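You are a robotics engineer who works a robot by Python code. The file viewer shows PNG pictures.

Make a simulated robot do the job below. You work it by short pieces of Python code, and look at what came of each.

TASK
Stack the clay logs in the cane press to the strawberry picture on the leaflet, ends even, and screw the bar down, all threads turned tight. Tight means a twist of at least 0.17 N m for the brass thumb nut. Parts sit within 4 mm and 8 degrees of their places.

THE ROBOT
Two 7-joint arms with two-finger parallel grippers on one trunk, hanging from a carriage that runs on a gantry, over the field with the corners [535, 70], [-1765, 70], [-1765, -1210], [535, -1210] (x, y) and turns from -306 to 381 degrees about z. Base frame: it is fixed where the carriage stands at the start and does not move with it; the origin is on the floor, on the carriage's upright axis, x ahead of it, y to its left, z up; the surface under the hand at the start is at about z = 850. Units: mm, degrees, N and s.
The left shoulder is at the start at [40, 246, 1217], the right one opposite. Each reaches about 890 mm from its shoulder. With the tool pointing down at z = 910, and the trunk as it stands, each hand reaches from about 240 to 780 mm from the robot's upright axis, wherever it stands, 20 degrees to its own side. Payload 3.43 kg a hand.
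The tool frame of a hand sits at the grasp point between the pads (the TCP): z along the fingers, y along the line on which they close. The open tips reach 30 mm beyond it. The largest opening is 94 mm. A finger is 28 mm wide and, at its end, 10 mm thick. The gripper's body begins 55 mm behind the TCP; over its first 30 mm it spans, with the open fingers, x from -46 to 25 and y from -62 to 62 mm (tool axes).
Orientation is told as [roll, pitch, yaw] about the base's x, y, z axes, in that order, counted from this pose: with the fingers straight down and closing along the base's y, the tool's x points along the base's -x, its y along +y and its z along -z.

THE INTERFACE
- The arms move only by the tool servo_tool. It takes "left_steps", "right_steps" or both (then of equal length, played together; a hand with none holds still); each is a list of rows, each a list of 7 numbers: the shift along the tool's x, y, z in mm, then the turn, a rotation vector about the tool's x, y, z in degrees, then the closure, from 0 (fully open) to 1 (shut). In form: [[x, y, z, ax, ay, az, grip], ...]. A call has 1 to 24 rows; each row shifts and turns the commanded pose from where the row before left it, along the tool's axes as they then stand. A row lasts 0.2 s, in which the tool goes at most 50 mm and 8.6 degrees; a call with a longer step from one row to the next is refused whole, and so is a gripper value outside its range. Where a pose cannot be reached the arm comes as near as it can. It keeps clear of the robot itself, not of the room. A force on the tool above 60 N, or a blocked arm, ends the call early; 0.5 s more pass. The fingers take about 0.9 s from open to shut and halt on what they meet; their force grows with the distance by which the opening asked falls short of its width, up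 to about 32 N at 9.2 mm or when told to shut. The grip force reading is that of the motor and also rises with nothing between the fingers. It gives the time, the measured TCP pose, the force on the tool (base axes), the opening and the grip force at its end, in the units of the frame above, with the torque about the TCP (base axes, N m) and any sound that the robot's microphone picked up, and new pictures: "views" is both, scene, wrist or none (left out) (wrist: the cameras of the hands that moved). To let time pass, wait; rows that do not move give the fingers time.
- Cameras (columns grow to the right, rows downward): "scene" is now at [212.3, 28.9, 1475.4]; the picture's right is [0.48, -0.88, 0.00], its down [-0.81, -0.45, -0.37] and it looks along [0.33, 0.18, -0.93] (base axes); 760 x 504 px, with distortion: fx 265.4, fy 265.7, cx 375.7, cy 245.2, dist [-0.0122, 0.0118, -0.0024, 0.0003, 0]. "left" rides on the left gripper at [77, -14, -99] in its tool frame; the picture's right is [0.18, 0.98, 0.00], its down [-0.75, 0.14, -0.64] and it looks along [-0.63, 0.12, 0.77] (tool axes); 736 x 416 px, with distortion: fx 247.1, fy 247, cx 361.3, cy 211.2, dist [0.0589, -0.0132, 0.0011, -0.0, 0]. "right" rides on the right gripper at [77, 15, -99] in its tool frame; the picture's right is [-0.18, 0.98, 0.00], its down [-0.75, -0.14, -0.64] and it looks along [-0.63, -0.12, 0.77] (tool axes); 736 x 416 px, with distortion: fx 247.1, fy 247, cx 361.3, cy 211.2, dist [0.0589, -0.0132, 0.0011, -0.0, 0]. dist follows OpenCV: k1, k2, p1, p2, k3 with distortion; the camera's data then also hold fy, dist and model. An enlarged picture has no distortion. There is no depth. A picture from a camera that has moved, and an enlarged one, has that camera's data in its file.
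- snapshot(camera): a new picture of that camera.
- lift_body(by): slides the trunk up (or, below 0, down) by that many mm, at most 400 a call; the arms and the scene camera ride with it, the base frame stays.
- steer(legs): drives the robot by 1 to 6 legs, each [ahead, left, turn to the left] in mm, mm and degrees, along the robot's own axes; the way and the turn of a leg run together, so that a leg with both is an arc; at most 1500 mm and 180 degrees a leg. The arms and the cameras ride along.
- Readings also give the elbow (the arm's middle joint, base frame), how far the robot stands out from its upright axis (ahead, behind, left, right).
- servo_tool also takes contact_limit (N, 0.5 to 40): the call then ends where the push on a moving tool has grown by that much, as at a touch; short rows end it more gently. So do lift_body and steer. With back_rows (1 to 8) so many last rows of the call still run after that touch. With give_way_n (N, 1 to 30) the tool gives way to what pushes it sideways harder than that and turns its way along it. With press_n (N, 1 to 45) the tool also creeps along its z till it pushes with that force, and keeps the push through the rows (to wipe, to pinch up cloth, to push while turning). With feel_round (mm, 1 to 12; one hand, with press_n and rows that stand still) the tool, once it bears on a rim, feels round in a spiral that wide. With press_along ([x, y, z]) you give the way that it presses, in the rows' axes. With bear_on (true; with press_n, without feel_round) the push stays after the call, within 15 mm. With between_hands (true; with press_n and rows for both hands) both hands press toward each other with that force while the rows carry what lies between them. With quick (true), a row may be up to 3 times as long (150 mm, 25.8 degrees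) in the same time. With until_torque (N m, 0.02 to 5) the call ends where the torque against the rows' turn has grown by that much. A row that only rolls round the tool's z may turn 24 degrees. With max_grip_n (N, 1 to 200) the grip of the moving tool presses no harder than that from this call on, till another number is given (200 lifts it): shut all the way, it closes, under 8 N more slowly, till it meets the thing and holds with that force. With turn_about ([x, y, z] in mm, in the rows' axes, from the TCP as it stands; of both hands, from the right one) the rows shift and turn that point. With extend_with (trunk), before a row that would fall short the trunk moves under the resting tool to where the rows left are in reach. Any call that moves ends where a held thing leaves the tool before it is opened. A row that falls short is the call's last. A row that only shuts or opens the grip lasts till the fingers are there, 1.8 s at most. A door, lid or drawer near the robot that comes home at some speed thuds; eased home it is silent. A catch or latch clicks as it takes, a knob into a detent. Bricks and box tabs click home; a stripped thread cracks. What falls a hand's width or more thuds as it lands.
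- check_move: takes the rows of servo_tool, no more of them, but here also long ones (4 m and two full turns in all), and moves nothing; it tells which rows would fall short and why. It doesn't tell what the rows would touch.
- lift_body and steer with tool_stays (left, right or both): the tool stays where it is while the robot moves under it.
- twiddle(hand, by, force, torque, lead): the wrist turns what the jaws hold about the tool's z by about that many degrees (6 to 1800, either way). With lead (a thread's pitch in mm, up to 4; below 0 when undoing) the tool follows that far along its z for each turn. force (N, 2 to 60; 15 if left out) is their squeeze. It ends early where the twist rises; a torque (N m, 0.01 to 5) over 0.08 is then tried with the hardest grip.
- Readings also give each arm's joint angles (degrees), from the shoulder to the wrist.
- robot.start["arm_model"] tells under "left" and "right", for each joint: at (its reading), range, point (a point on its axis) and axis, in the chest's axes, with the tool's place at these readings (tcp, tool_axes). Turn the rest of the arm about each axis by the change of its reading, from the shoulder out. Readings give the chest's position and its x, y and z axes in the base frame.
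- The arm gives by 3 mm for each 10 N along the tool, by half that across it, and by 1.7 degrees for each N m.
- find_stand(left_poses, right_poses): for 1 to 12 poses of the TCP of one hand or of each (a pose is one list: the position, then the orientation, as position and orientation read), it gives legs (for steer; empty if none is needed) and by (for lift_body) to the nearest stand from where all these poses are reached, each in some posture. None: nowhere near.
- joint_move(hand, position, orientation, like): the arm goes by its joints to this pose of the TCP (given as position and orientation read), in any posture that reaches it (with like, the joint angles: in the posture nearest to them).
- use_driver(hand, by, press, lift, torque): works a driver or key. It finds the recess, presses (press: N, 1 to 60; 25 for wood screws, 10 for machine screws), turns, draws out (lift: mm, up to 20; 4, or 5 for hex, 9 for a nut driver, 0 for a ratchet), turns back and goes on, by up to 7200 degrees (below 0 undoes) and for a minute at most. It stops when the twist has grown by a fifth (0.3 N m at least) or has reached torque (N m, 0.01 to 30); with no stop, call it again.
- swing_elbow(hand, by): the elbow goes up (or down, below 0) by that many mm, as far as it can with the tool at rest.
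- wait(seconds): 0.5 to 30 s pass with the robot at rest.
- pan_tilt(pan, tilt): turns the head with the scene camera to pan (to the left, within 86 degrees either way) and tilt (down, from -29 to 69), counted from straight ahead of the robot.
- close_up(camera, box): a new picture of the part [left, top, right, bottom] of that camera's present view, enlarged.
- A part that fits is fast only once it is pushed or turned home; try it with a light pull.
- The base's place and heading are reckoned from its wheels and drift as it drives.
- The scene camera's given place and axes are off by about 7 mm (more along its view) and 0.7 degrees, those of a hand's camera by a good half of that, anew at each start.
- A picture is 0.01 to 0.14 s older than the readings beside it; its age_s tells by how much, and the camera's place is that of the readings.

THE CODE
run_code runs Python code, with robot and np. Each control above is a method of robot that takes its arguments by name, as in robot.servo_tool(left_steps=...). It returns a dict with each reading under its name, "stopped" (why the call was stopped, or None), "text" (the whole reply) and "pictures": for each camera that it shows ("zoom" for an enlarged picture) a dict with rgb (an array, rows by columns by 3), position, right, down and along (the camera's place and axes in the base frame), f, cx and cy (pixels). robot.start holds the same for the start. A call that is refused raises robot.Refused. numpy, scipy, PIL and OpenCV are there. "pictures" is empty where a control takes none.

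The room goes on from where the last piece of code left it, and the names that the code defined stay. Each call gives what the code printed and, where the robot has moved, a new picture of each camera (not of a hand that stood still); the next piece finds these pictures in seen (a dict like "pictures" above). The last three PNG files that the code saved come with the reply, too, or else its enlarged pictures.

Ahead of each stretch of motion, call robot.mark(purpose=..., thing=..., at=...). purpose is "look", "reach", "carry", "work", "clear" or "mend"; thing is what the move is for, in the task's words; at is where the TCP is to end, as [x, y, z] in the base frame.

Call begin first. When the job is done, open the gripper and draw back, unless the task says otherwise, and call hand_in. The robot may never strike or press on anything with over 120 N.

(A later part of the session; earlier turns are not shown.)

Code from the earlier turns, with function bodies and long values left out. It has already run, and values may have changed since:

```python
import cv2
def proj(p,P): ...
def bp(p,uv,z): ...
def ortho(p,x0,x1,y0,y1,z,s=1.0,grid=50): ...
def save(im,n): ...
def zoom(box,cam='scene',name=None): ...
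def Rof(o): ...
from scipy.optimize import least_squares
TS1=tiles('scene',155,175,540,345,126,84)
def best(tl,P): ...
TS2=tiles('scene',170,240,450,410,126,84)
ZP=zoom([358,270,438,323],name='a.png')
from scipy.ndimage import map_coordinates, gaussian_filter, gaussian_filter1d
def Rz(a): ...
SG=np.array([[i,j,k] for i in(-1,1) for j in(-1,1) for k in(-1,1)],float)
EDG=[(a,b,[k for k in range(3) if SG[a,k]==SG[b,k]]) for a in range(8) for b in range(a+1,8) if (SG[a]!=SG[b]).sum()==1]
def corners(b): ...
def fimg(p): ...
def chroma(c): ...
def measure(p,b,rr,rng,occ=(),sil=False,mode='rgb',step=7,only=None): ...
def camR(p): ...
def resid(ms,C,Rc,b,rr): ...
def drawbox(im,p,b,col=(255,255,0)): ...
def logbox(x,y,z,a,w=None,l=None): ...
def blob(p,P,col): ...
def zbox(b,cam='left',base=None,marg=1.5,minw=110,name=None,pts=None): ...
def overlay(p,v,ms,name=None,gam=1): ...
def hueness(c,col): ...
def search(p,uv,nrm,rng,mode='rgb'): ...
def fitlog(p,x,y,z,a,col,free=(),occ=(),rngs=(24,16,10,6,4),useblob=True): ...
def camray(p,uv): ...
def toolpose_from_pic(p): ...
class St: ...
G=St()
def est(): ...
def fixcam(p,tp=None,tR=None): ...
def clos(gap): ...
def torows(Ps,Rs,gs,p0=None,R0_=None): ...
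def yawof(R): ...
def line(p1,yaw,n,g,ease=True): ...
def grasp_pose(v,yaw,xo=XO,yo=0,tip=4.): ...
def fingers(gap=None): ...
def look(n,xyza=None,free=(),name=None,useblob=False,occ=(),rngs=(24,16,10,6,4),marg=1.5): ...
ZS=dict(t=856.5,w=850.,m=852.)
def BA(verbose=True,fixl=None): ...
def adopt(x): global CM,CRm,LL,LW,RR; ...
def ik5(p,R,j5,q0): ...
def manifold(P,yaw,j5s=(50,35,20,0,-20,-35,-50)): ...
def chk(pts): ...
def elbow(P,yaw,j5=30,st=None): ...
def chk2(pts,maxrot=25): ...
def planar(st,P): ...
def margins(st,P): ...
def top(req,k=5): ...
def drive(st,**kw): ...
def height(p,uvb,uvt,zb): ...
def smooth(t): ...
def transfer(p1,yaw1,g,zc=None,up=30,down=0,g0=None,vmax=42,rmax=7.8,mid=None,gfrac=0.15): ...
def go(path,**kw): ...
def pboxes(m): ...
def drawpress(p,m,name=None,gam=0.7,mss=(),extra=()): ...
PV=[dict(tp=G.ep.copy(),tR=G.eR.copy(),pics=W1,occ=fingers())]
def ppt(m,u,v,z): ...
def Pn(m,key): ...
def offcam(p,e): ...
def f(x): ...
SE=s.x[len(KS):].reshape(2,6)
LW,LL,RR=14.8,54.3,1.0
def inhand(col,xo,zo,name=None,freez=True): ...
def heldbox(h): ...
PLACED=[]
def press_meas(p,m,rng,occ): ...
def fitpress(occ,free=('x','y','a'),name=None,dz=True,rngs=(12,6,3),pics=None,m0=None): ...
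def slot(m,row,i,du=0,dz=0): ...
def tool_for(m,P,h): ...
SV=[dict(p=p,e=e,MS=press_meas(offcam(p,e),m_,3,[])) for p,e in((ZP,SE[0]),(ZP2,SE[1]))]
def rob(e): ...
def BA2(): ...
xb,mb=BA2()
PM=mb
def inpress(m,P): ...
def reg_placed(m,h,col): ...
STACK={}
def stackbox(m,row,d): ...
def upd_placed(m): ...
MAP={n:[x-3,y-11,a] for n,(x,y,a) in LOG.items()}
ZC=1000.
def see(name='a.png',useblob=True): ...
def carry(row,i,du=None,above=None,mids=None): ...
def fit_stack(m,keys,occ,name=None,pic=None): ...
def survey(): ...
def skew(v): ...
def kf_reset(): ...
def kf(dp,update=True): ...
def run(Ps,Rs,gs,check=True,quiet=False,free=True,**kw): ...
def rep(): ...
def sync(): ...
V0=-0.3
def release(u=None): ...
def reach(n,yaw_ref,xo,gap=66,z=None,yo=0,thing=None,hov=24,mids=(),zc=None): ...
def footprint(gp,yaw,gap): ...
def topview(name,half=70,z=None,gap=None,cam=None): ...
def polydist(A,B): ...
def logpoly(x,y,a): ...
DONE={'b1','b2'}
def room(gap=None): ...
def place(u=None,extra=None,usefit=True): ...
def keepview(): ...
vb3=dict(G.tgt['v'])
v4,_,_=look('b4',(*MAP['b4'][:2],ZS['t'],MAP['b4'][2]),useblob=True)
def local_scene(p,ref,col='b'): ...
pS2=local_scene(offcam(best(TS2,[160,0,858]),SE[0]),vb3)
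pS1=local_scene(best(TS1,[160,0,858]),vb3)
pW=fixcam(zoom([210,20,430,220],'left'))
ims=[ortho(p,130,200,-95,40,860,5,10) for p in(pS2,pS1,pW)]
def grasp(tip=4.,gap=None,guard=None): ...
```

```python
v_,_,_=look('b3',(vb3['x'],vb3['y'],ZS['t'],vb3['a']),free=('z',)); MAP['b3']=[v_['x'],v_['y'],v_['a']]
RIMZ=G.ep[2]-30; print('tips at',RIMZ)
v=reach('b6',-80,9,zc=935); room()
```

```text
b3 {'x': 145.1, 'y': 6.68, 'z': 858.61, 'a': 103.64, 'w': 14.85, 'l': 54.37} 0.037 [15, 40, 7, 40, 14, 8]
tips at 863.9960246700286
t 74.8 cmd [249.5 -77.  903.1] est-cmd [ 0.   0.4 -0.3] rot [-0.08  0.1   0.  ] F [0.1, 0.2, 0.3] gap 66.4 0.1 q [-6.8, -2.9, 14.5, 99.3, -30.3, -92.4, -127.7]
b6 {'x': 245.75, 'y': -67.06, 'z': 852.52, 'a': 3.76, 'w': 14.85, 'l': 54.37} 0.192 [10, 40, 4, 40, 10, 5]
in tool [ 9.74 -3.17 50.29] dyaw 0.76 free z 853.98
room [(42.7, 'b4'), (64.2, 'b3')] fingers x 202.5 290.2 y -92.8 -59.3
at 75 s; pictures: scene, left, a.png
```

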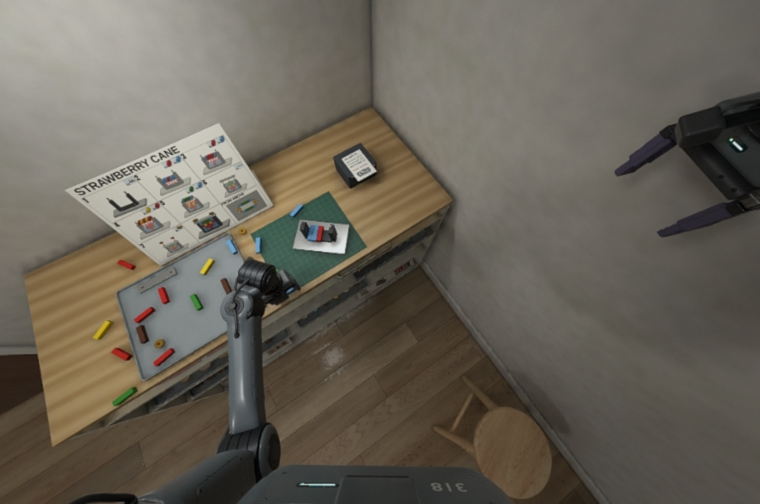

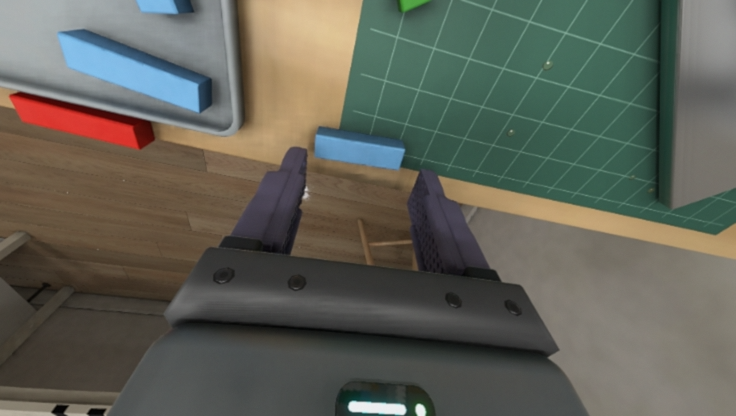

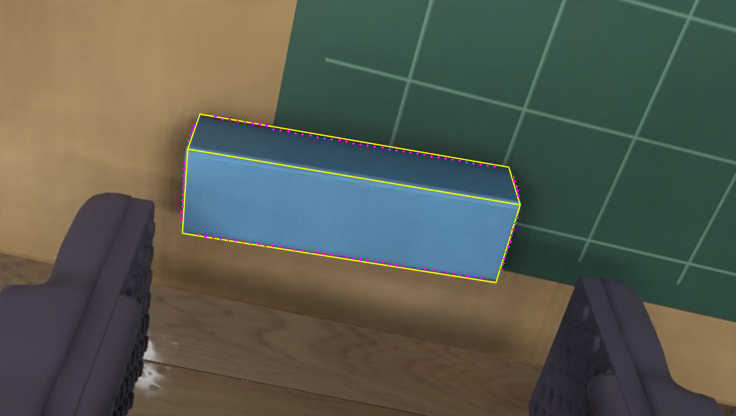

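```python
ZS['m']=853.4; ZS['w']=853.2
G.tgt['v']['z']=ZS['m']; see(name=None,useblob=False)
if grasp(): carry(0,3); keepview()
```

```text
b6 {'x': 245.63, 'y': -66.62, 'z': 853.4, 'a': 3.79, 'w': 14.85, 'l': 54.37} 0.218 [10, 40, 4, 40, 10, 5]
in tool [10.18 -3.27 49.41] dyaw 0.79 free z 853.91
t 77.2 cmd [246.2 -75.9 880. ] est-cmd [-0.4 -0.3 -0.7] rot [-0.11  0.1   0.14] F [0.2, -0.1, 0.3] gap 53.5 8.8 q [-7.1, -0.8, 13.1, 95.6, -29.5, -88.5, -126.0]
in hand [ 9.3   0.38 26.68 -1.05 -1.8 ] 0.151 [39, 8, 6, 8, 40, 8]
t 79.9 cmd [459.6  24.  923.4] est-cmd [-0.1 -0.3 -2.3] rot [ 0.19  0.17 -0.07] F [0.0, 0.3, 1.2] gap 53.3 8.9 q [27.8, -3.4, -7.3, 58.3, -3.4, -86.3, -84.9]
in hand [ 9.4   0.39 26.68 -0.69 -1.31] 0.06 [40, 10, 8, 8, 40, 8]
press {'x': 438.09, 'y': 41.38, 'a': -40.03} dz -0.76 res 0.051 241
  log (0, 0) b u,v,a [-31.31  -0.41   0.73] was [-30.94  -0.51   0.2 ] [17, 8, 9]
  log (0, 1) b u,v,a [-16.14  -0.04   0.84] was [-15.57  -0.32  -0.06] [14, 40, 14]
  log (0, 2) r u,v,a [-0.41  0.18  0.53] was [ 0.  -0.3  0. ] [12, 40, 12]
held log in press [18.31  0.66 24.92] yaw err -0.04
at 80 s; pictures: scene, left, a.png, b.png, raw.png
```

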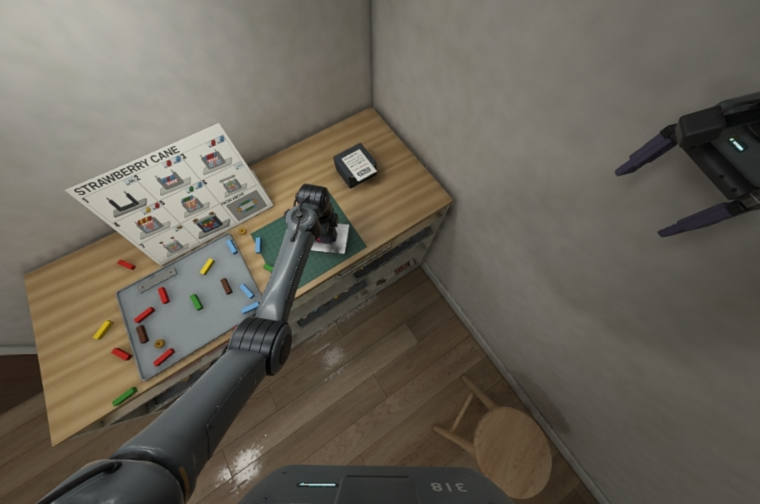

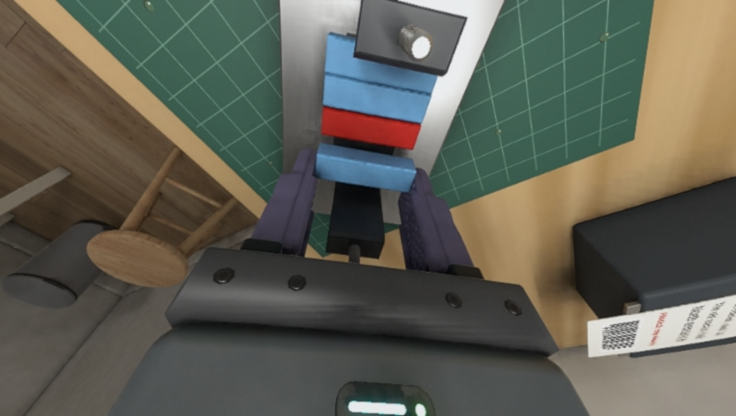

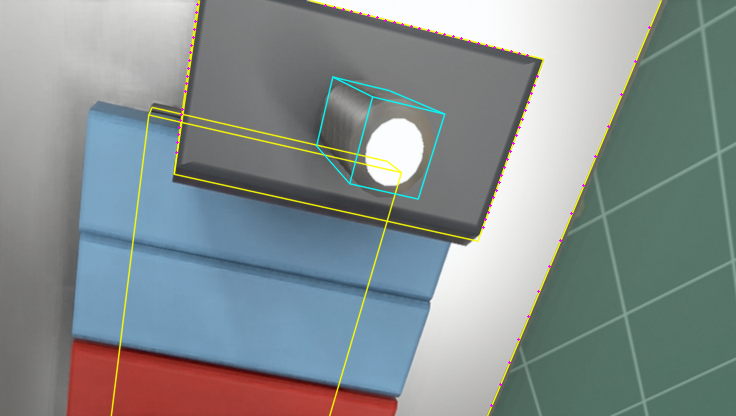

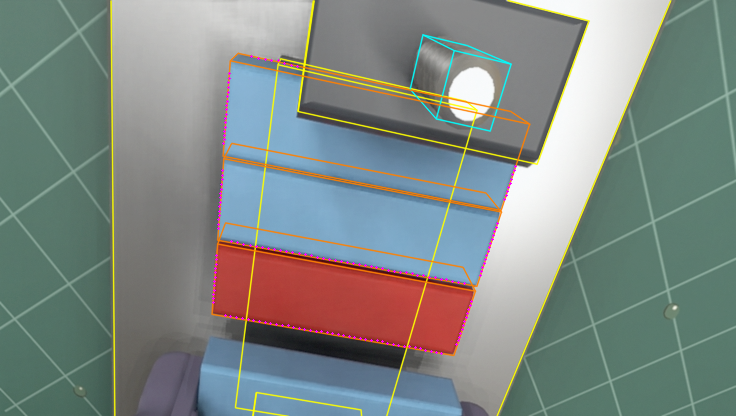

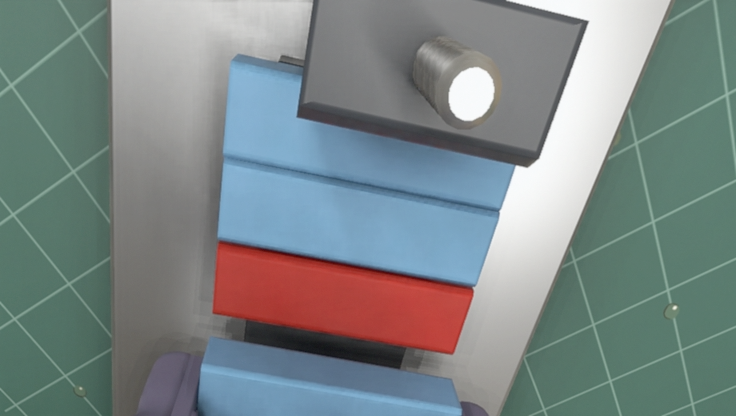

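```python
m=G.m; base=fixcam(G.base)
pa=fixcam(zbox(None,base=base,pts=[ppt(m,u,v,m['zt']) for u in(-55,-37) for v in(-16,16)],marg=1.15)); save((255*(pa['rgb']/255.)**0.6).astype(np.uint8),'a.png')
pb=fixcam(zbox(None,base=base,pts=[ppt(m,u,v,z) for u in(38,55) for v in(-16,16) for z in(895,945)],marg=1.0)); save((255*(pb['rgb']/255.)**0.45).astype(np.uint8),'b.png')
pc_=zbox(None,'scene',pts=[ppt(m,u,v,z)+[11,9,0] for u in(-60,60) for v in(-30,30) for z in(860,945)],marg=1.0,minw=50)
save(cv2.resize((255*(ZP['rgb'][110:390,200:600]/255.)**0.5).astype(np.uint8),None,fx=2.5,fy=2.5,interpolation=cv2.INTER_CUBIC),'c.png')
print(inpress(m,pa['position']))
```

```text
[-51.52 -15.3  151.29]
at 80 s; pictures: a.png, b.png, c.png
```

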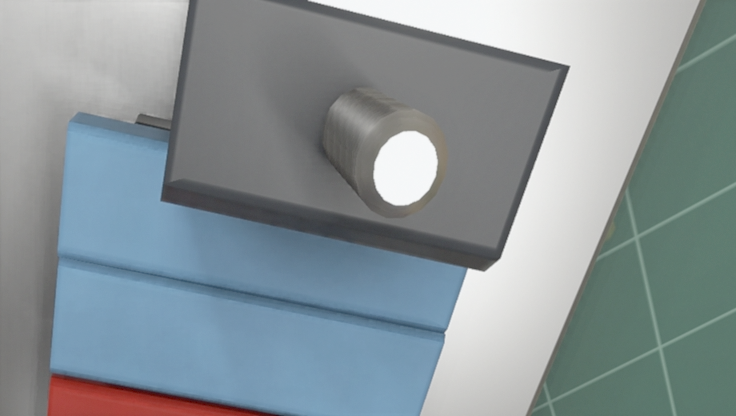

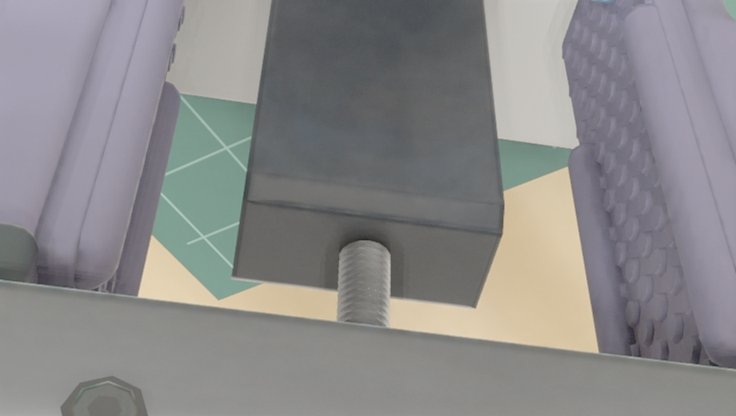

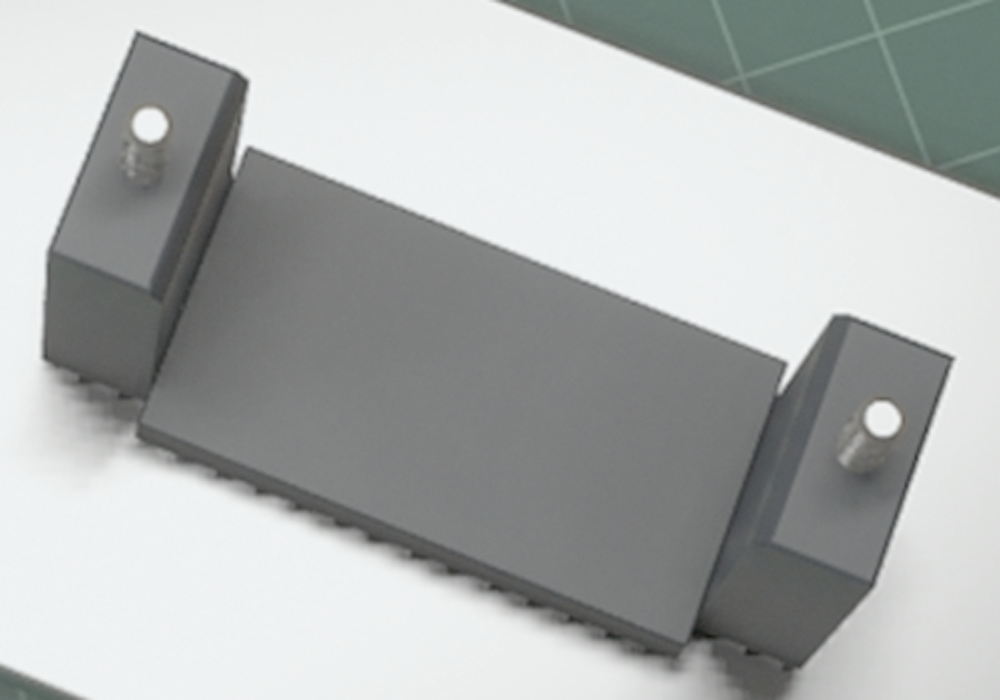

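```python
def edge_uz(p,a,b,hv=15.05):
    f=lambda x:(proj(p,np.array([ppt(m,x[0],x[2]-hv,x[1]),ppt(m,x[0],x[2]+hv,x[1])]))-np.array([a,b])).ravel()
    s=least_squares(f,[0,925,0]); return s.x,s.fun
print('B cham low',edge_uz(pb,(250.5,169),(503.5,203)));print('B top in',edge_uz(pb,(246,199),(501.5,234)));print('B top out',edge_uz(pb,(232,276),(477,307)))
print('A cham low',edge_uz(pa,(161,199),(486,271)))
for nm,p,uv in(('A top in',pa,(501,257)),('A top out',pa,(570,66)),('B top in',pb,(374,216.5)),('B out',pb,(355,291.5))): print(nm,inpress(m,bp(p,uv,m['zt'])))
for z in(3,4,5,6): print(z,inpress(m,bp(pa,(323,235),m['zt']-z)),inpress(m,bp(pb,(377,186),m['zt']-z)))
print(m)
# scene view from above: bed ends and post feet
pz=offcam(ZP,xb[-12:-6])
for nm,uv,z in(('A cham low',(200+248/2.5,110+80/2.5),PM['zt']-4),('A cham low',(200+160/2.5,110+302/2.5),PM['zt']-4),('A top in',(200+236/2.5,110+70/2.5),PM['zt']),('A out',(200+138/2.5,110+32/2.5),PM['zt']),('B top in',(200+850/2.5,110+316/2.5),PM['zt']),('B cham',(200+833/2.5,110+316/2.5),PM['zt']-4),('B out',(200+954/2.5,110+358/2.5),PM['zt']),('bedA',(200+248/2.5,110+148/2.5),PM['zb']),('bedB',(200+787/2.5,110+363/2.5),PM['zb']),('A foot',(200+232/2.5,110+182/2.5),PM['zp']),('B foot',(200+777/2.5,110+402/2.5),PM['zp'])):
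    print(nm,inpress(mb,bp(pz,uv,z)))
```

```text
B cham low (array([ 40.23, 925.56,   0.4 ]), array([-0.01,  0.1 ,  0.01, -0.1 ]))
B top in (array([ 42.05, 928.77,   0.38]), array([-0.11,  0.84,  0.11, -0.86]))
B top out (array([ 53.64, 930.35,   0.07]), array([-0.07,  0.56,  0.07, -0.58]))
A cham low (array([-38.53, 928.24,  -0.04]), array([-0.07,  0.33,  0.08, -0.35]))
A top in [-40.11  15.16  60.94]
A top out [-53.8   15.15  60.94]
B top in [40.33 -0.08 60.94]
B out [53.5  -0.09 60.94]
3 [-38.41  -0.29  57.94] [38.4  -0.11 57.94]
4 [-38.27  -0.13  56.94] [39.37  0.05 56.94]
5 [-38.13   0.03  55.94] [40.33  0.21 55.94]
6 [-37.99   0.19  54.94] [41.29  0.38 54.94]
{'x': 438.08947795406937, 'y': 41.38000596304924, 'a': -40.028590144972824, 'zp': 857.1686132599308, 'pl': 89.30952065221273, 'pw': 54.20884515923337, 'pt': 10.0, 'uo': 46.60885372480483, 'hu': 7.2265941197920265, 'hv': 15.09002282712895, 'zt': 930.4560622007475, 'bu': 38.04233083726659, 'bv': 19.994730375049677, 'zb': 869.5197777984756, 'zs': 951.6560622007476, 'rs': 2.6}
A cham low [-39.19  14.52  56.94]
A cham low [-39.2  -15.59  56.94]
A top in [-40.86  14.21  60.94]
A out [-53.95  14.08  60.94]
B top in [40.11 14.08 60.94]
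B cham [38.4  14.22 56.94]
B out [53.6  14.02 60.94]
bedA [-38.35  19.06   0.  ]
bedB [38.01 19.18  0.  ]
A foot [-39.17  16.62 -12.35]
B foot [ 39.14  16.48 -12.35]
at 80 s; pictures: none, as the robot has not moved
```

```python
def press_meas(p,m,rng,occ):
    B=pboxes(m); out={}
    studs=[(b[0],b[1],b[2]+[1.5,1.5,1]) for k,b in B.items() if k[0]=='s']
    for k in('plate','A','B','bed'):
        oc=list(occ)+studs+[(b[0],b[1],b[2]-0.7) for j,b in B.items() if j!=k and j[0]!='s']+[b for b,_ in PLACED]
        if k in('plate','bed'): only=[i for i,(a,c,_) in enumerate(EDG) if SG[a,2]==1 and SG[c,2]==1]
        else:
            sx=1 if k=='A' else -1; only=[i for i,(a,c,_) in enumerate(EDG) if not(SG[a,2]==1 and SG[c,2]==1 and SG[a,0]==sx and SG[c,0]==sx)]
        out[k]=measure(p,B[k],0.3,rng,oc,k!='plate' and k!='bed',only=only,step=9)
    return out
def pboxes(m):
    R=Rz(m['a']); c=np.array([m['x'],m['y'],0]); B=lambda u,z0,z1,hu,hv:(c+R[:,0]*u+[0,0,(z0+z1)/2],R,np.array([hu,hv,(z1-z0)/2])); us=m.get('us',46.9)
    return dict(plate=B(0,m['zp']-m['pt'],m['zp'],m['pl'],m['pw']),A=B(-m['uo'],m['zp'],m['zt'],m['hu'],m['hv']),B=B(m['uo'],m['zp'],m['zt'],m['hu'],m['hv']),bed=B(0,m['zp'],m['zb'],m['bu'],m['bv']),
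        sA=B(-us,m['zt'],m['zs'],m['rs'],m['rs']),sB=B(us,m['zt'],m['zs'],m['rs'],m['rs']))
PV[-1]['pics']=list(PV[-1]['pics'])+[pa,pb]
sv=list(PLACED); PLACED[:]=[]
shape=dict(uo=46.25,hu=7.45)
for vw in PV:
    mm={**PM,**{k:vw['m'][k] for k in('x','y','a')},**shape}
    G_ep,G_eR=G.ep,G.eR; G.ep,G.eR=vw['tp'],vw['tR']
    mm,_,MS=fitpress(vw['occ'],pics=vw['pics'],m0=mm,rngs=(10,5,4)); vw['MS']=MS
    G.ep,G.eR=G_ep,G_eR
for i,sv_ in enumerate(SV):
    sv_['e']=xb[-12:].reshape(2,6)[i]; sv_['MS']=press_meas(offcam(sv_['p'],sv_['e']),{**mb,**shape},3,[])
PLACED[:]=sv; PM.update(shape)
xb,mb=BA2()
```

```text
press {'x': 437.78, 'y': 42.32, 'a': -39.83} dz -0.17 res 0.06 335
press {'x': 438.32, 'y': 41.84, 'a': -40.0} dz 0.05 res 0.055 280
press {'x': 438.15, 'y': 41.9, 'a': -39.96} dz -0.0 res 0.066 268
press {'x': 437.99, 'y': 41.46, 'a': -40.04} dz -0.7 res 0.042 384
mount [ 2.99 -0.51 -0.36 -0.08  0.23 -0.17] +- [0.34 0.32 0.45 0.04 0.07 0.16]
w l rr [14.85 54.37  0.62] [0.09 0.21 0.13] z [857.8  853.05 852.68] [0.92 0.98 1.01] hx 13.53008379562551 cost 119.5761284356243
views [[-0.08  0.36 -0.2  -0.03  0.04 -0.02]
 [ 0.    0.24 -0.29 -0.02 -0.02  0.07]
 [ 0.08 -0.6   0.48  0.06  0.08 -0.04]
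 [ 0.28 -0.17  0.13 -0.07  0.05 -0.05]
 [-0.29 -0.04 -0.43 -0.   -0.01  0.02]
 [-0.14 -0.09 -0.13  0.01 -0.   -0.02]
 [ 0.15  0.3   0.44 -0.02 -0.02  0.04]]
{'x': (438.38, 0.5), 'y': (41.57, 0.37), 'a': (-40.0, 0.17), 'zp': (857.17, 1.02), 'pl': (89.54, 0.42), 'pw': (54.34, 0.26), 'uo': (46.37, 0.23), 'hu': (7.7, 0.07), 'hv': (15.1, 0.08), 'zt': (931.02, 0.77), 'bu': (38.16, 0.21), 'bv': (20.02, 0.1), 'zb': (869.55, 0.99)}
at 80 s; pictures: none, as the robot has not moved
```

```python
adopt(xb); ZS.update(t=858.2,w=853.2,m=853.4); PM=dict(mb); PM['zs']=PM['zt']+21.2; PITCH=15.1; ZOFF=0.5
survey()
def place(u=None,extra=None,usefit=True):
    row,i,m,h=G.row,G.i,G.m,G.h.copy(); h[1]=0.3
    if usefit and hasattr(G,'fs'):
        for k,x in G.fs.items():
            if k in STACK: STACK[k].update(u=float(x[0]),v=float(x[1]),a=float(x[2]))
    lim=m['uo']-m['hu']-LW/2
    if u is None:
        u=-30.8
        if i>0:
            nb=STACK[(row,i-1)]; lo=nb['u']+LW; u=min(lo+0.1,max(-30.8+i*PITCH,lo-0.7))
            if i==4: u=(lo+lim)/2
    G.ut=u
    if extra is None: extra=0.7 if i==0 else 0 if i==4 else max(lo+1.3-u,1.0)
    zf=m['zb']+LW/2+row*LW+ZOFF; cur=inpress(m,G.ep+G.eR@h[:3]); hnow=cur[2]+m['zb']-zf
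    R=Rof([0,0,G.yaw+(m['a']-yawof(G.eR)+180)%360-180]); off=G.p-G.ep
    W=lambda du,dz:tool_for(m,ppt(m,u+du,V0,zf+dz),h)+off
    if i==4: Ps=[W(0,max(hnow-2,min(hnow,16.5))),W(0,10),W(0,4),W(0,0.7)]
    else: Ps=[W(extra,min(hnow-3,15.5) if cur[0]>u+extra+0.3 or i==0 else max(hnow-3,min(hnow,16))),W(extra*0.9,9),W(0.3,3.5),W(0.2,0.7)]
    print('target u',round(u,2),'from',cur,'room to post',round(lim-u,2))
    robot.mark(purpose="carry",thing=G.thing,at=[float(a) for a in W(0,0)])
    run(Ps,[R]*len(Ps),[1.0]*len(Ps),contact_limit=4); sync()
    G.h=inhand(G.col,h[0],h[2],freez=False)
    G.m2,_,_=fitpress(fingers()+[heldbox(G.h)],m0=m,name=['a.png']); q=inpress(G.m2,G.ep+G.eR@np.r_[G.h[0],0.3,G.h[2]]); q[2]-=LW/2+row*LW+ZOFF
    print('log in press (z over seat)',q)
    ok=abs(q[2])<2.2 and abs(q[0]-u)<1.6
    if ok: STACK[(row,i)]=dict(u=float(q[0]),v=float(q[1]),a=0.,col=G.col); upd_placed(G.m2); DONE.add(G.tgt['n'])
    return ok
def release(u=None):
    row,i,m=G.row,G.i,G.m2; h=np.r_[G.h[0],0.3,G.h[2]]; q=inpress(m,G.ep+G.eR@h); q[2]-=LW/2+row*LW+ZOFF
    u=G.ut if u is None else u
    d=np.array([u-q[0],V0-q[1],min(0,-q[2]+0.1)]); d[:2]=np.where(np.abs(d[:2])<0.35,0,d[:2]); assert np.abs(d).max()<3
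    if 0<i<4 and d[0]>0: d[0]=0
    P=G.p+Rz(m['a'])@d; STACK[(row,i)].update(u=float(q[0]+d[0]),v=float(q[1]+d[1])); upd_placed(m)
    robot.mark(purpose="carry",thing=G.thing,at=[float(a) for a in P])
    run([P,P,P],[G.R]*3,[1.0,1.0,clos(62)],free=False)
V0=-0.1
if place():
    release(); v=reach('b7',-30,9); room()
```

```text
in hand [ 9.42  0.39 26.68 -0.57 -1.16] 0.063 [40, 8, 8, 8, 40, 8]
press {'x': 438.23, 'y': 41.27, 'a': -40.06} dz -0.47 res 0.03 234
  log (0, 0) b u,v,a [-31.47  -0.45   0.81] was [-30.94  -0.51   0.2 ] [17, 2, 8, 6]
  log (0, 1) b u,v,a [-16.17   0.     0.85] was [-15.57  -0.32  -0.06] [14, 40, 14]
  log (0, 2) r u,v,a [-0.39  0.23  0.52] was [ 0.  -0.3  0. ] [12, 40, 12]
held log in press [18.11  0.67 25.35] yaw err -0.01
target u 14.5 from [18.11  0.58 25.35] room to post 16.75
t 81.1 cmd [456.5  25.6 905.5] est-cmd [-0.9 -0.5  0.7] rot [ 0.16  0.1  -0.14] F [0.3, 0.1, 0.1] gap 53.3 9.3 q [28.1, -3.1, -7.0, 55.3, -3.7, -83.6, -85.0]
in hand [ 9.51  0.39 26.68 -0.98 -1.4 ] 0.056 [40, 15, 12, 4, 1]
press {'x': 437.99, 'y': 41.13, 'a': -40.03} dz 0.82 res 0.055 264
log in press (z over seat) [14.17 -0.62  1.72]
t 82.0 cmd [456.6  25.9 904.1] est-cmd [-0.3  0.9 -0.2] rot [ 0.06  0.14 -0.1 ] F [1.1, -0.1, -0.4] gap 62.3 0.1 q [28.5, -3.2, -7.0, 54.4, -3.7, -83.1, -85.0]
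t 84.5 cmd [252.2 123.2 904. ] est-cmd [-1.3  0.7 -1.1] rot [ 0.06 -0.13  0.16] F [0.7, -0.1, 0.1] gap 66.5 0.1 q [23.9, 7.9, 15.7, 59.6, -8.4, -84.6, -90.2]
b7 {'x': 240.74, 'y': 133.58, 'z': 853.4, 'a': 63.35, 'w': 14.85, 'l': 54.37} 0.085 [11, 40, 4, 40, 10, 5]
in tool [13.37  4.43 49.51] dyaw -1.81 free z 854.12
room [(27.8, 'g3'), (69.0, 'b5')] fingers x 217.0 280.6 y 84.8 174.3
at 84 s; pictures: scene, left, b.png, raw.png, a.png
```

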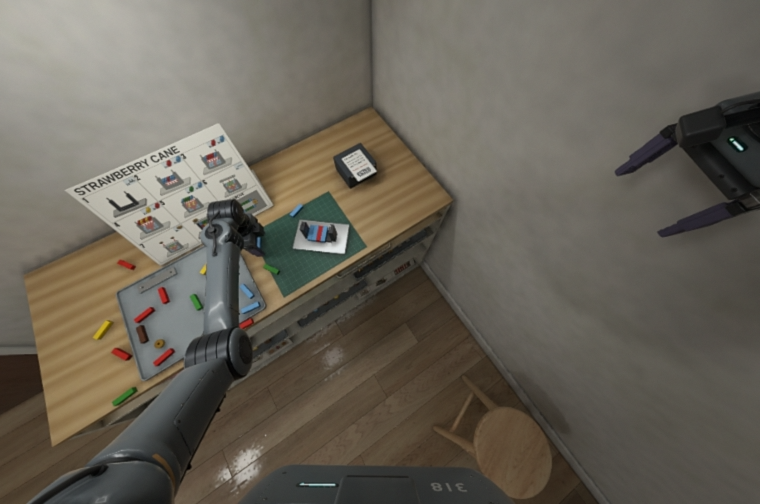

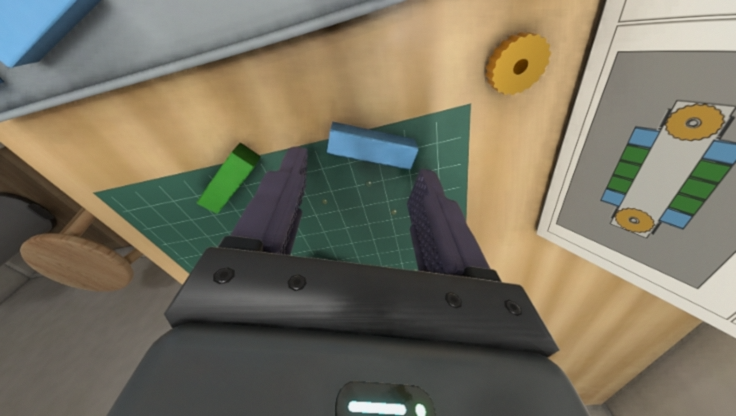

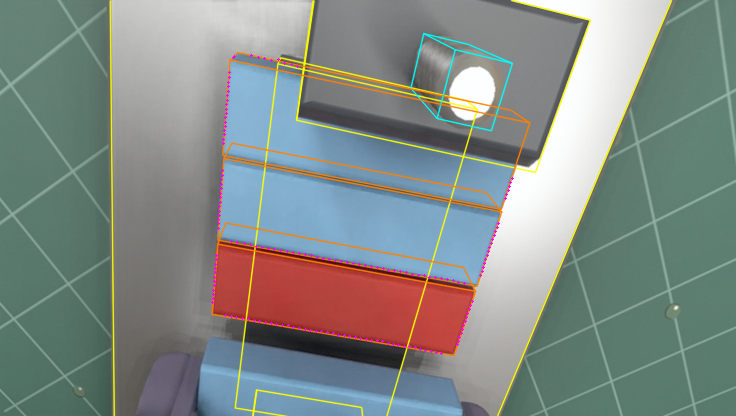

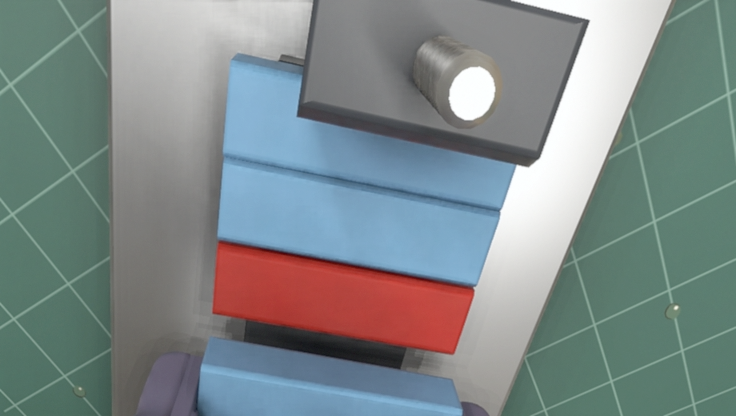

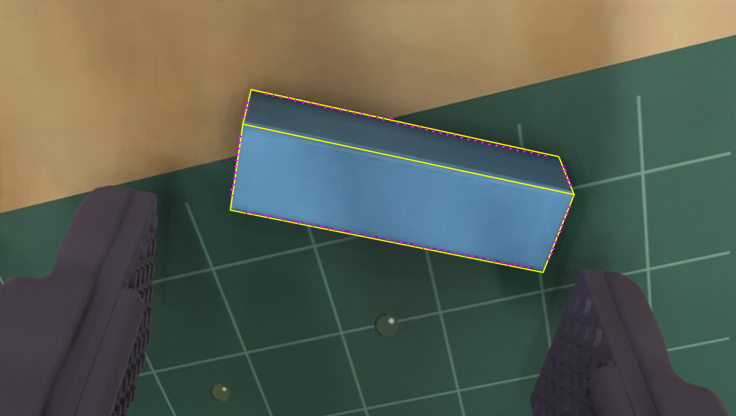

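```python
v_,_,_=look('g3',(*MAP['g3'][:2],ZS['m'],MAP['g3'][2])); MAP['g3']=[v_['x'],v_['y'],v_['a']]
def carry(row,i,du=None,above=None,mids=None):
    sync(); h=G.h.copy(); h[1]=0.3; G.row,G.i=row,i
    du=(4 if i==0 else -3.5 if i==4 else 3) if du is None else du
    above=(21.5 if i==4 else 19 if i>0 else 15) if above is None else above
    tp=tool_for(PM,slot(PM,row,i,du,above),h); d=tp[:2]-G.p[:2]; L=np.linalg.norm(d); d/=L
    top=tool_for(PM,slot(PM,row,np.clip(i,0.45,3.55),du*(0<i<4),0),h)[:2]
    yaw=G.yaw+(PM['a']-G.yaw+180)%360-180
    mid=(mids or [])+[[*(top-d*min(110,L*0.62)),ZC],[*top,ZC]]
    path=transfer(tp,yaw,1.0,up=40,mid=mid)
    robot.mark(purpose="carry",thing=G.thing,at=[float(a) for a in tool_for(PM,slot(PM,row,i),h)])
    go(path); survey()
if grasp(): carry(0,4); keepview()
```

```text
g3 {'x': 241.44, 'y': 30.77, 'z': 853.4, 'a': 122.16, 'w': 14.85, 'l': 54.37} 0.08 [9, 31, 32, 6, 12, 6]
t 87.1 cmd [249.7 129.  880.6] est-cmd [-0.1  0.2 -0.8] rot [-0.04 -0.07  0.16] F [0.6, 0.7, 1.0] gap 53.4 8.7 q [26.0, 8.3, 15.1, 52.9, -4.0, -80.0, -96.2]
in hand [10.25  0.28 27.01 -0.38 -0.27] 0.117 [28, 11, 11, 8, 39, 8]
t 89.8 cmd [466.5  17.6 925.5] est-cmd [0.7 0.6 1.5] rot [-0.14  0.18  0.38] F [0.3, -0.1, -0.6] gap 53.5 8.6 q [27.8, -3.8, -7.7, 59.0, -4.9, -87.2, -82.5]
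in hand [10.4   0.31 27.01 -0.33 -0.39] 0.06 [40, 13, 13, 8, 40, 8]
press {'x': 438.89, 'y': 41.61, 'a': -39.96} dz -0.35 res 0.05 161
  log (0, 0) b u,v,a [-31.96  -0.44   1.61] was [-31.47  -0.45   0.81] [15, 8, 11]
  log (0, 1) b u,v,a [-16.15  -0.05   0.5 ] was [-16.17   0.     0.85] [12, 40, 12]
  log (0, 2) r u,v,a [-0.78  0.02 -0.07] was [-0.39  0.23  0.52] [11, 39, 10, 1]
  log (0, 3) b u,v,a [14.    0.19  0.46] was [14.17 -0.1   0.  ] [9, 13, 9]
held log in press [26.32  0.32 30.83] yaw err 0.34
at 90 s; pictures: scene, left, a.png, b.png, raw.png
```

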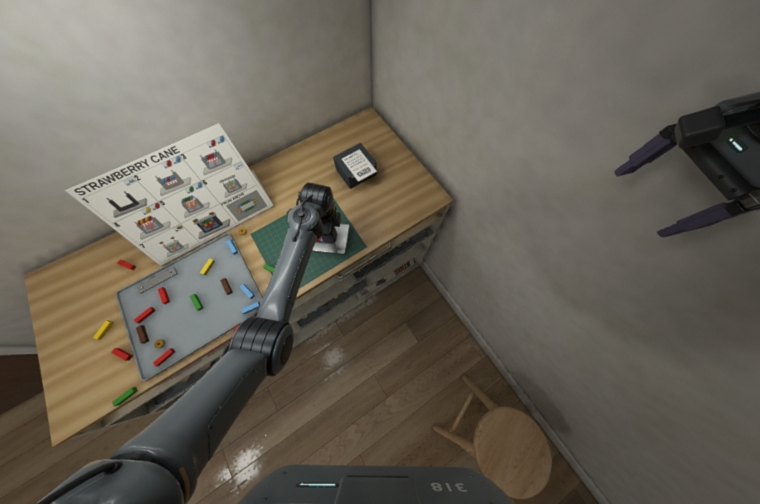

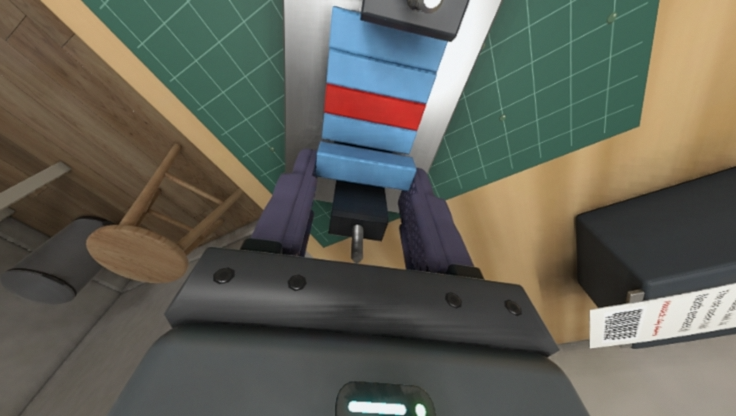

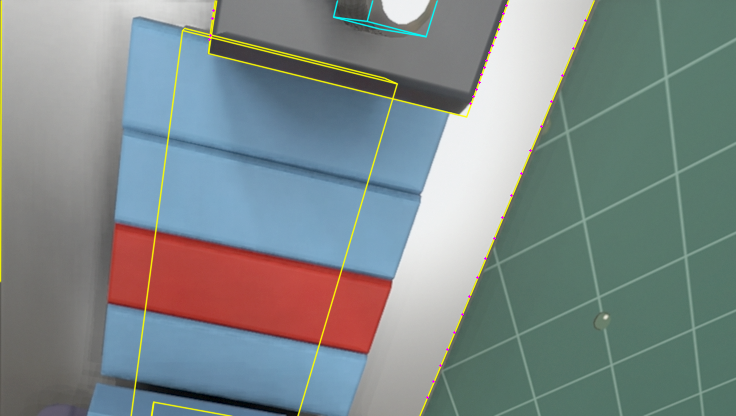

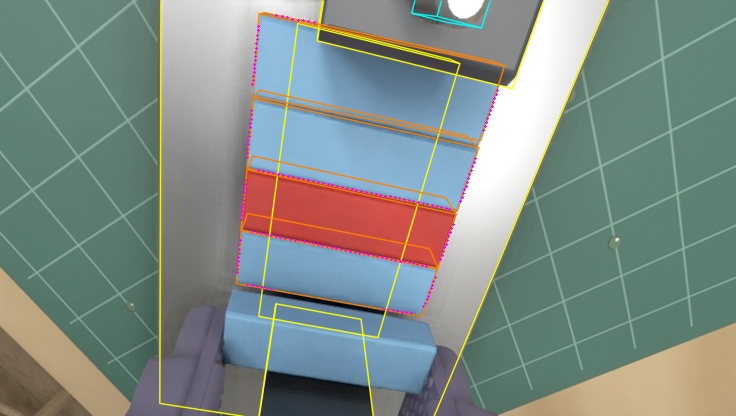

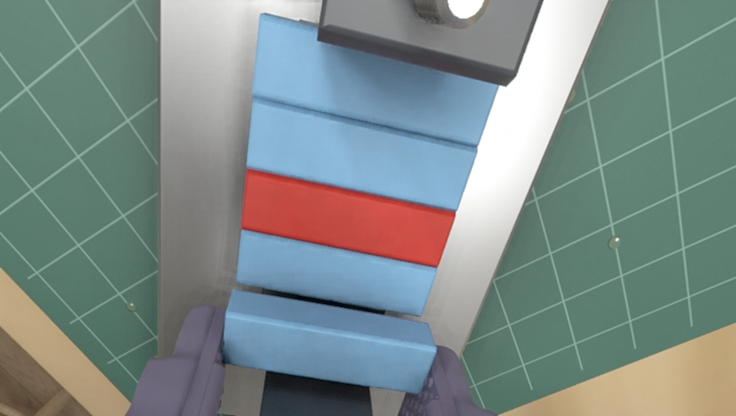

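```python
import inspect
def place(u=None,extra=None,usefit=True):
    row,i,m,h=G.row,G.i,G.m,G.h.copy(); h[1]=0.3
    if usefit and hasattr(G,'fs'):
        for k,x in G.fs.items():
            if k in STACK: STACK[k].update(u=float(x[0]),v=float(x[1]),a=float(x[2]))
    lim=m['uo']-m['hu']-LW/2
    if u is None:
        u=-30.8
        if i>0:
            nb=STACK[(row,i-1)]; lo=nb['u']+LW; u=min(lo+0.1,max(-30.8+i*PITCH,lo-0.7))
            if i==4: u=(lo+lim)/2
    G.ut=u
    if extra is None: extra=0.7 if i==0 else 0.5 if i==4 else max(lo+1.3-u,1.0)
    zf=m['zb']+LW/2+row*LW+ZOFF; cur=inpress(m,G.ep+G.eR@h[:3]); hnow=cur[2]+m['zb']-zf
    R=Rof([0,0,G.yaw+(m['a']-yawof(G.eR)+180)%360-180]); off=G.p-G.ep
    W=lambda du,dz:tool_for(m,ppt(m,u+du,V0,zf+dz),h)+off
    if i==4: Ps=[W(extra,max(hnow-2,min(hnow,17))),W(extra,15),W(extra,10),W(0.1,4),W(0,0.5)]
    else: Ps=[W(extra,min(hnow-3,15.5) if cur[0]>u+extra+0.3 or i==0 else max(hnow-3,min(hnow,16))),W(extra*0.9,9),W(0.3,3.5),W(0.2,0.5)]
    print('target u',round(u,2),'from',cur,'room to post',round(lim-u,2))
    robot.mark(purpose="carry",thing=G.thing,at=[float(a) for a in W(0,0)])
    run(Ps,[R]*len(Ps),[1.0]*len(Ps),contact_limit=4); sync()
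    G.h=inhand(G.col,h[0],h[2],freez=False)
    G.m2,_,_=fitpress(fingers()+[heldbox(G.h)],m0=m,name=['a.png']); q=inpress(G.m2,G.ep+G.eR@np.r_[G.h[0],0.3,G.h[2]]); q[2]-=LW/2+row*LW+ZOFF
    print('log in press (z over seat)',q)
    ok=abs(q[2])<2.4 and abs(q[0]-u)<1.6
    if ok: STACK[(row,i)]=dict(u=float(q[0]),v=float(q[1]),a=0.,col=G.col); upd_placed(G.m2); DONE.add(G.tgt['n'])
    return ok
print(place())
zbox(heldbox(G.h),base=fixcam(G.base),marg=1.8,name='b.png');
```

```text
target u 30.05 from [26.32  0.31 30.83] room to post 1.2
STOPPED: stopped in row 5 (left hand): the force on the tool changed by as much as was asked; the c
t 91.6 cmd [469.2  15.  904.6] est-cmd [-0.9  0.7  0. ] rot [-0.05  0.14  0.16] F [0.0, 0.8, 0.0] gap 53.5 8.8 q [28.7, -3.9, -8.4, 54.2, -5.0, -83.2, -82.3]
in hand [10.39  0.28 27.01 -0.2   0.  ] 0.068 [40, 13, 10, 4]
press {'x': 437.86, 'y': 41.52, 'a': -39.96} dz 0.47 res 0.039 182
log in press (z over seat) [29.47 -0.02  0.07]
True
at 92 s; pictures: scene, left, a.png, b.png
```

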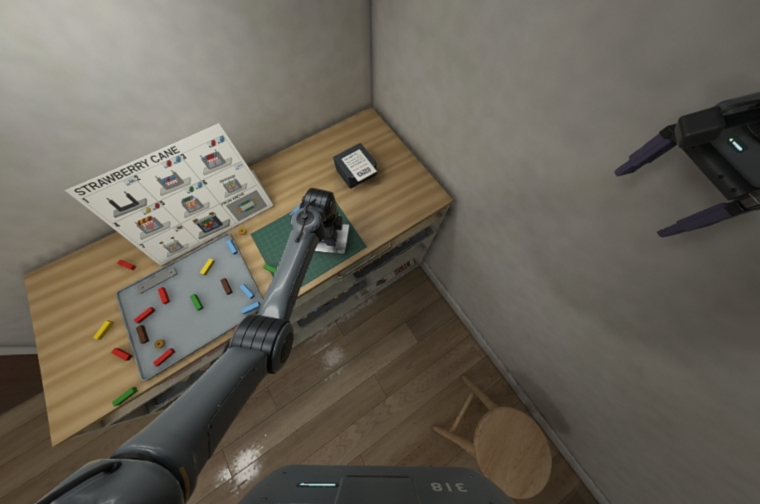

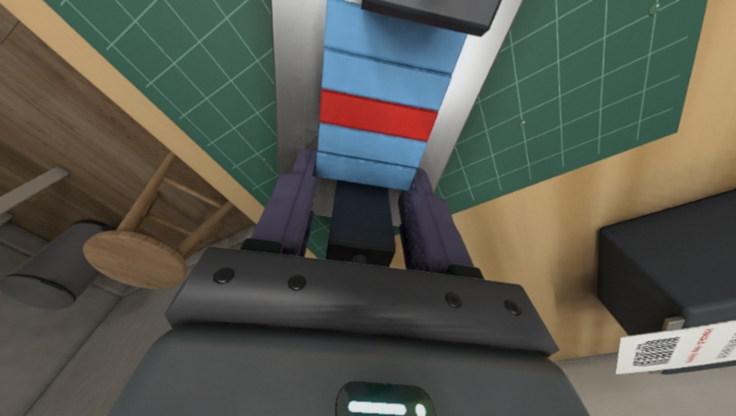

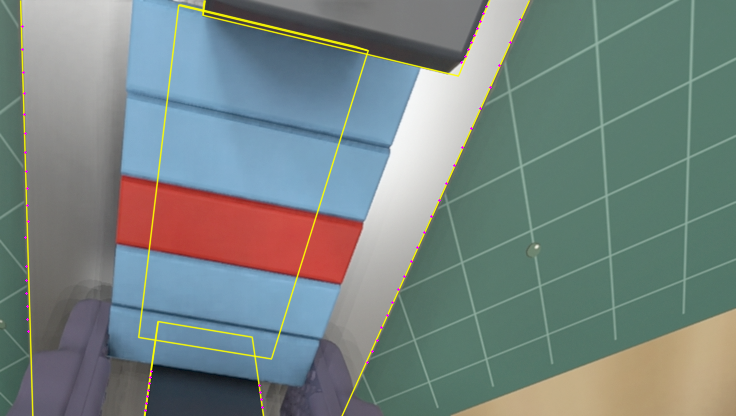

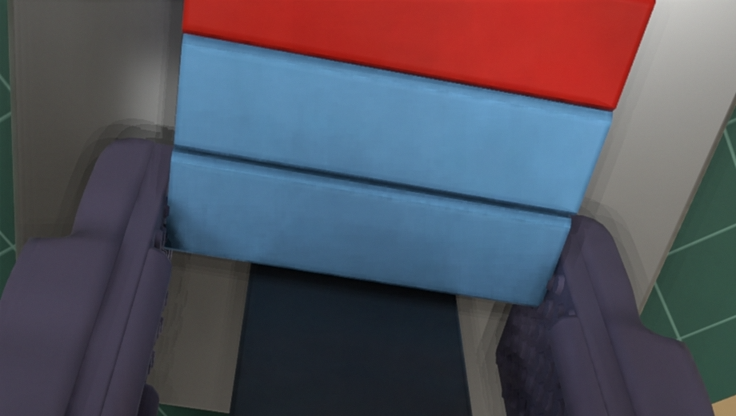

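```python
def release(u=None,corr=True):
    row,i,m=G.row,G.i,G.m2; h=np.r_[G.h[0],0.3,G.h[2]]; q=inpress(m,G.ep+G.eR@h); q[2]-=LW/2+row*LW+ZOFF
    u=G.ut if u is None else u
    d=np.array([u-q[0],V0-q[1],min(0,-q[2]+0.1)]); d[:2]=np.where(np.abs(d[:2])<[0.4,0.5],0,d[:2]); assert np.abs(d).max()<3
    if 0<i<4 and d[0]>0: d[0]=0
    if i==4: d[0]=0
    if not corr or np.linalg.norm(d)<0.5: d*=0
    P=G.p+Rz(m['a'])@d; STACK[(row,i)].update(u=float(q[0]+d[0]),v=float(q[1]+d[1])); upd_placed(m)
    if d.any():
        robot.mark(purpose="carry",thing=G.thing,at=[float(a) for a in P]); run([P,P,P],[G.R]*3,[1.0,1.0,clos(62)],free=False)
    else:
        robot.mark(purpose="clear",thing=G.thing,at=[float(a) for a in P]); run([P],[G.R],[clos(62)],free=False)
release(); v=reach('b3',13,0,gap=63); room(); topview('b.png')
```

```text
t 92.4 cmd [469.2  15.  904.6] est-cmd [-1.   0.7  0. ] rot [-0.09  0.1   0.16] F [-0.8, 0.4, 0.1] gap 62.5 0.0 q [28.7, -3.9, -8.4, 54.1, -5.0, -83.2, -82.3]
t 95.3 cmd [145.1   6.7 908.8] est-cmd [-0.   0.8 -0.5] rot [-0.01 -0.15  0.09] F [0.5, 0.0, 0.4] gap 62.5 0.2 q [-0.2, 0.0, 25.6, 93.0, 4.6, -92.8, -72.7]
b3 {'x': 144.66, 'y': 6.04, 'z': 858.2, 'a': 103.54, 'w': 14.85, 'l': 54.37} 0.051 [10, 40, 5, 40, 10, 5]
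in tool [ 0.89 -1.29 50.11] dyaw -0.19 free z 858.16
room [(5.3, 'b4'), (18.9, 'k2')] fingers x 121.3 168.0 y -37.6 49.7
at 95 s; pictures: scene, left, a.png, b.png
```

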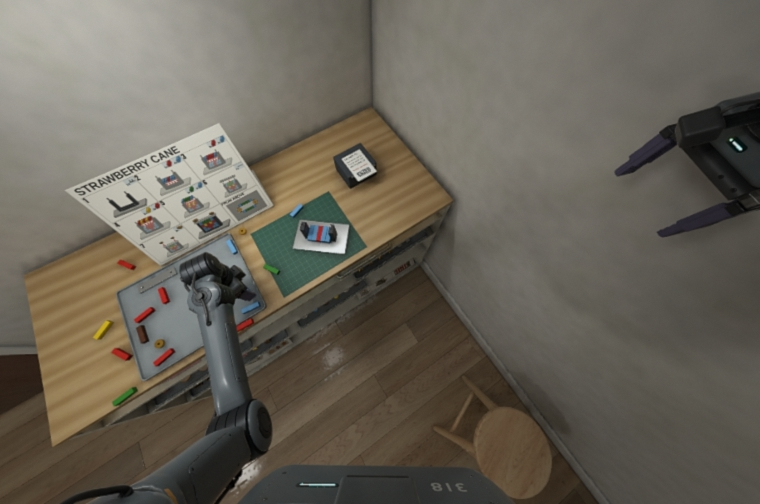

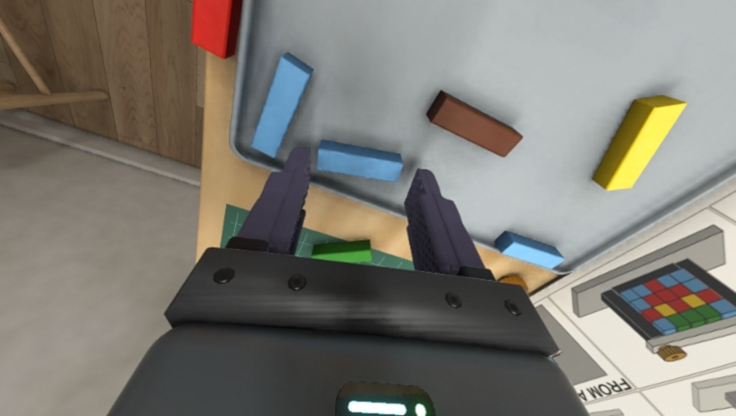

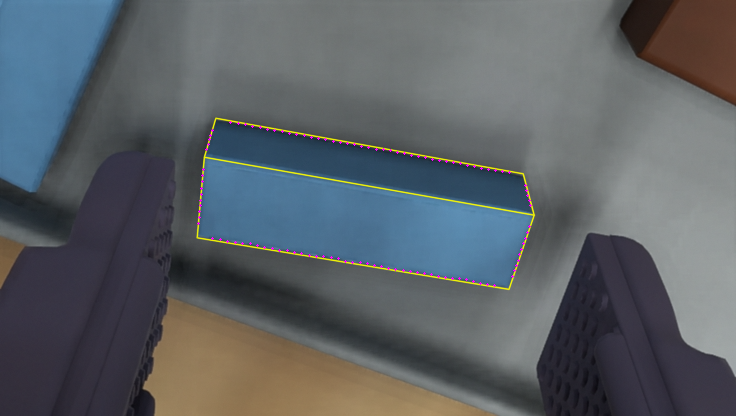

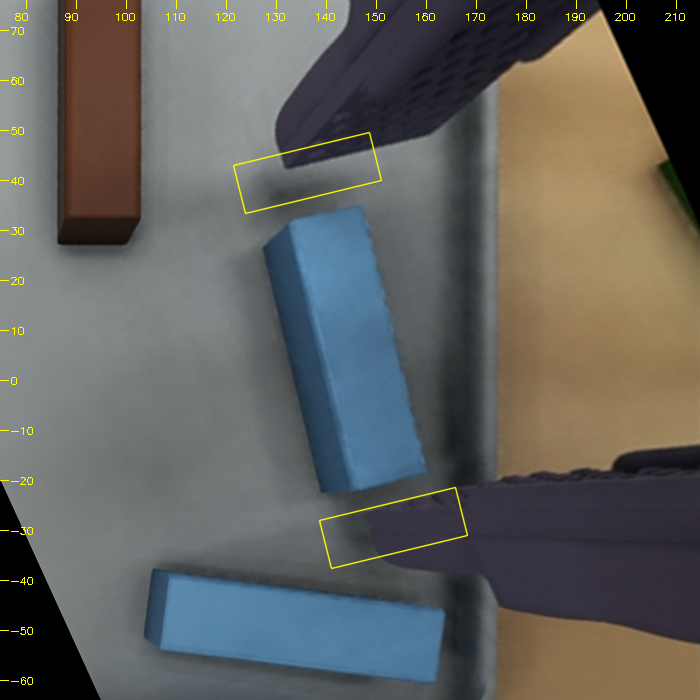

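```python
G.tgt['xo']=-1.5
if grasp(guard=3): carry(1,0); keepview()
```

```text
t 96.8 cmd [143.2   5.2 884.9] est-cmd [-0.3  0.1 -0.1] rot [-0.06 -0.1   0.28] F [-0.8, -0.4, 0.9] gap 62.5 0.1 q [-0.3, -0.4, 26.1, 89.5, 4.2, -89.1, -72.8]
t 98.0 cmd [143.1   5.1 884.8] est-cmd [-0.2  0.3  0. ] rot [ 0.02 -0.07  0.26] F [0.4, -0.6, -0.1] gap 53.5 9.4 q [-0.3, -0.4, 26.1, 89.5, 4.2, -89.0, -72.8]
in hand [-1.74  0.46 26.71  0.21  0.02] 0.078 [40, 3, 3, 40, 1]
t 100.6 cmd [416.8  59.3 933.5] est-cmd [ 0.1 -0.7  1.2] rot [-0.17  0.03 -0.  ] F [0.2, 0.1, -0.3] gap 53.5 9.0 q [28.0, -0.2, -0.8, 60.3, -12.1, -88.3, -83.4]
in hand [-1.82  0.9  26.71  0.09 -0.  ] 0.021 [34, 5, 3, 1]
press {'x': 438.56, 'y': 41.3, 'a': -39.95} dz 0.11 res 0.029 245
  log (0, 0) b u,v,a [-31.35  -0.48   0.96] was [-31.96  -0.44   1.61] [11, 5, 8, 1, 5]
  log (0, 1) b u,v,a [-16.15  -0.05   0.5 ] was [-16.15  -0.05   0.5 ] []
  log (0, 2) r u,v,a [-0.93  0.02  0.01] was [-0.78  0.02 -0.07] [4]
  log (0, 3) b u,v,a [14.    0.14  0.23] was [14.    0.19  0.46] [8, 8]
  log (0, 4) b u,v,a [29.77 -0.14 -0.09] was [29.47 -0.02  0.  ] [7, 31, 3, 7]
held log in press [-25.9    0.19  38.33] yaw err -0.05
at 101 s; pictures: scene, left, a.png, b.png, raw.png
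```

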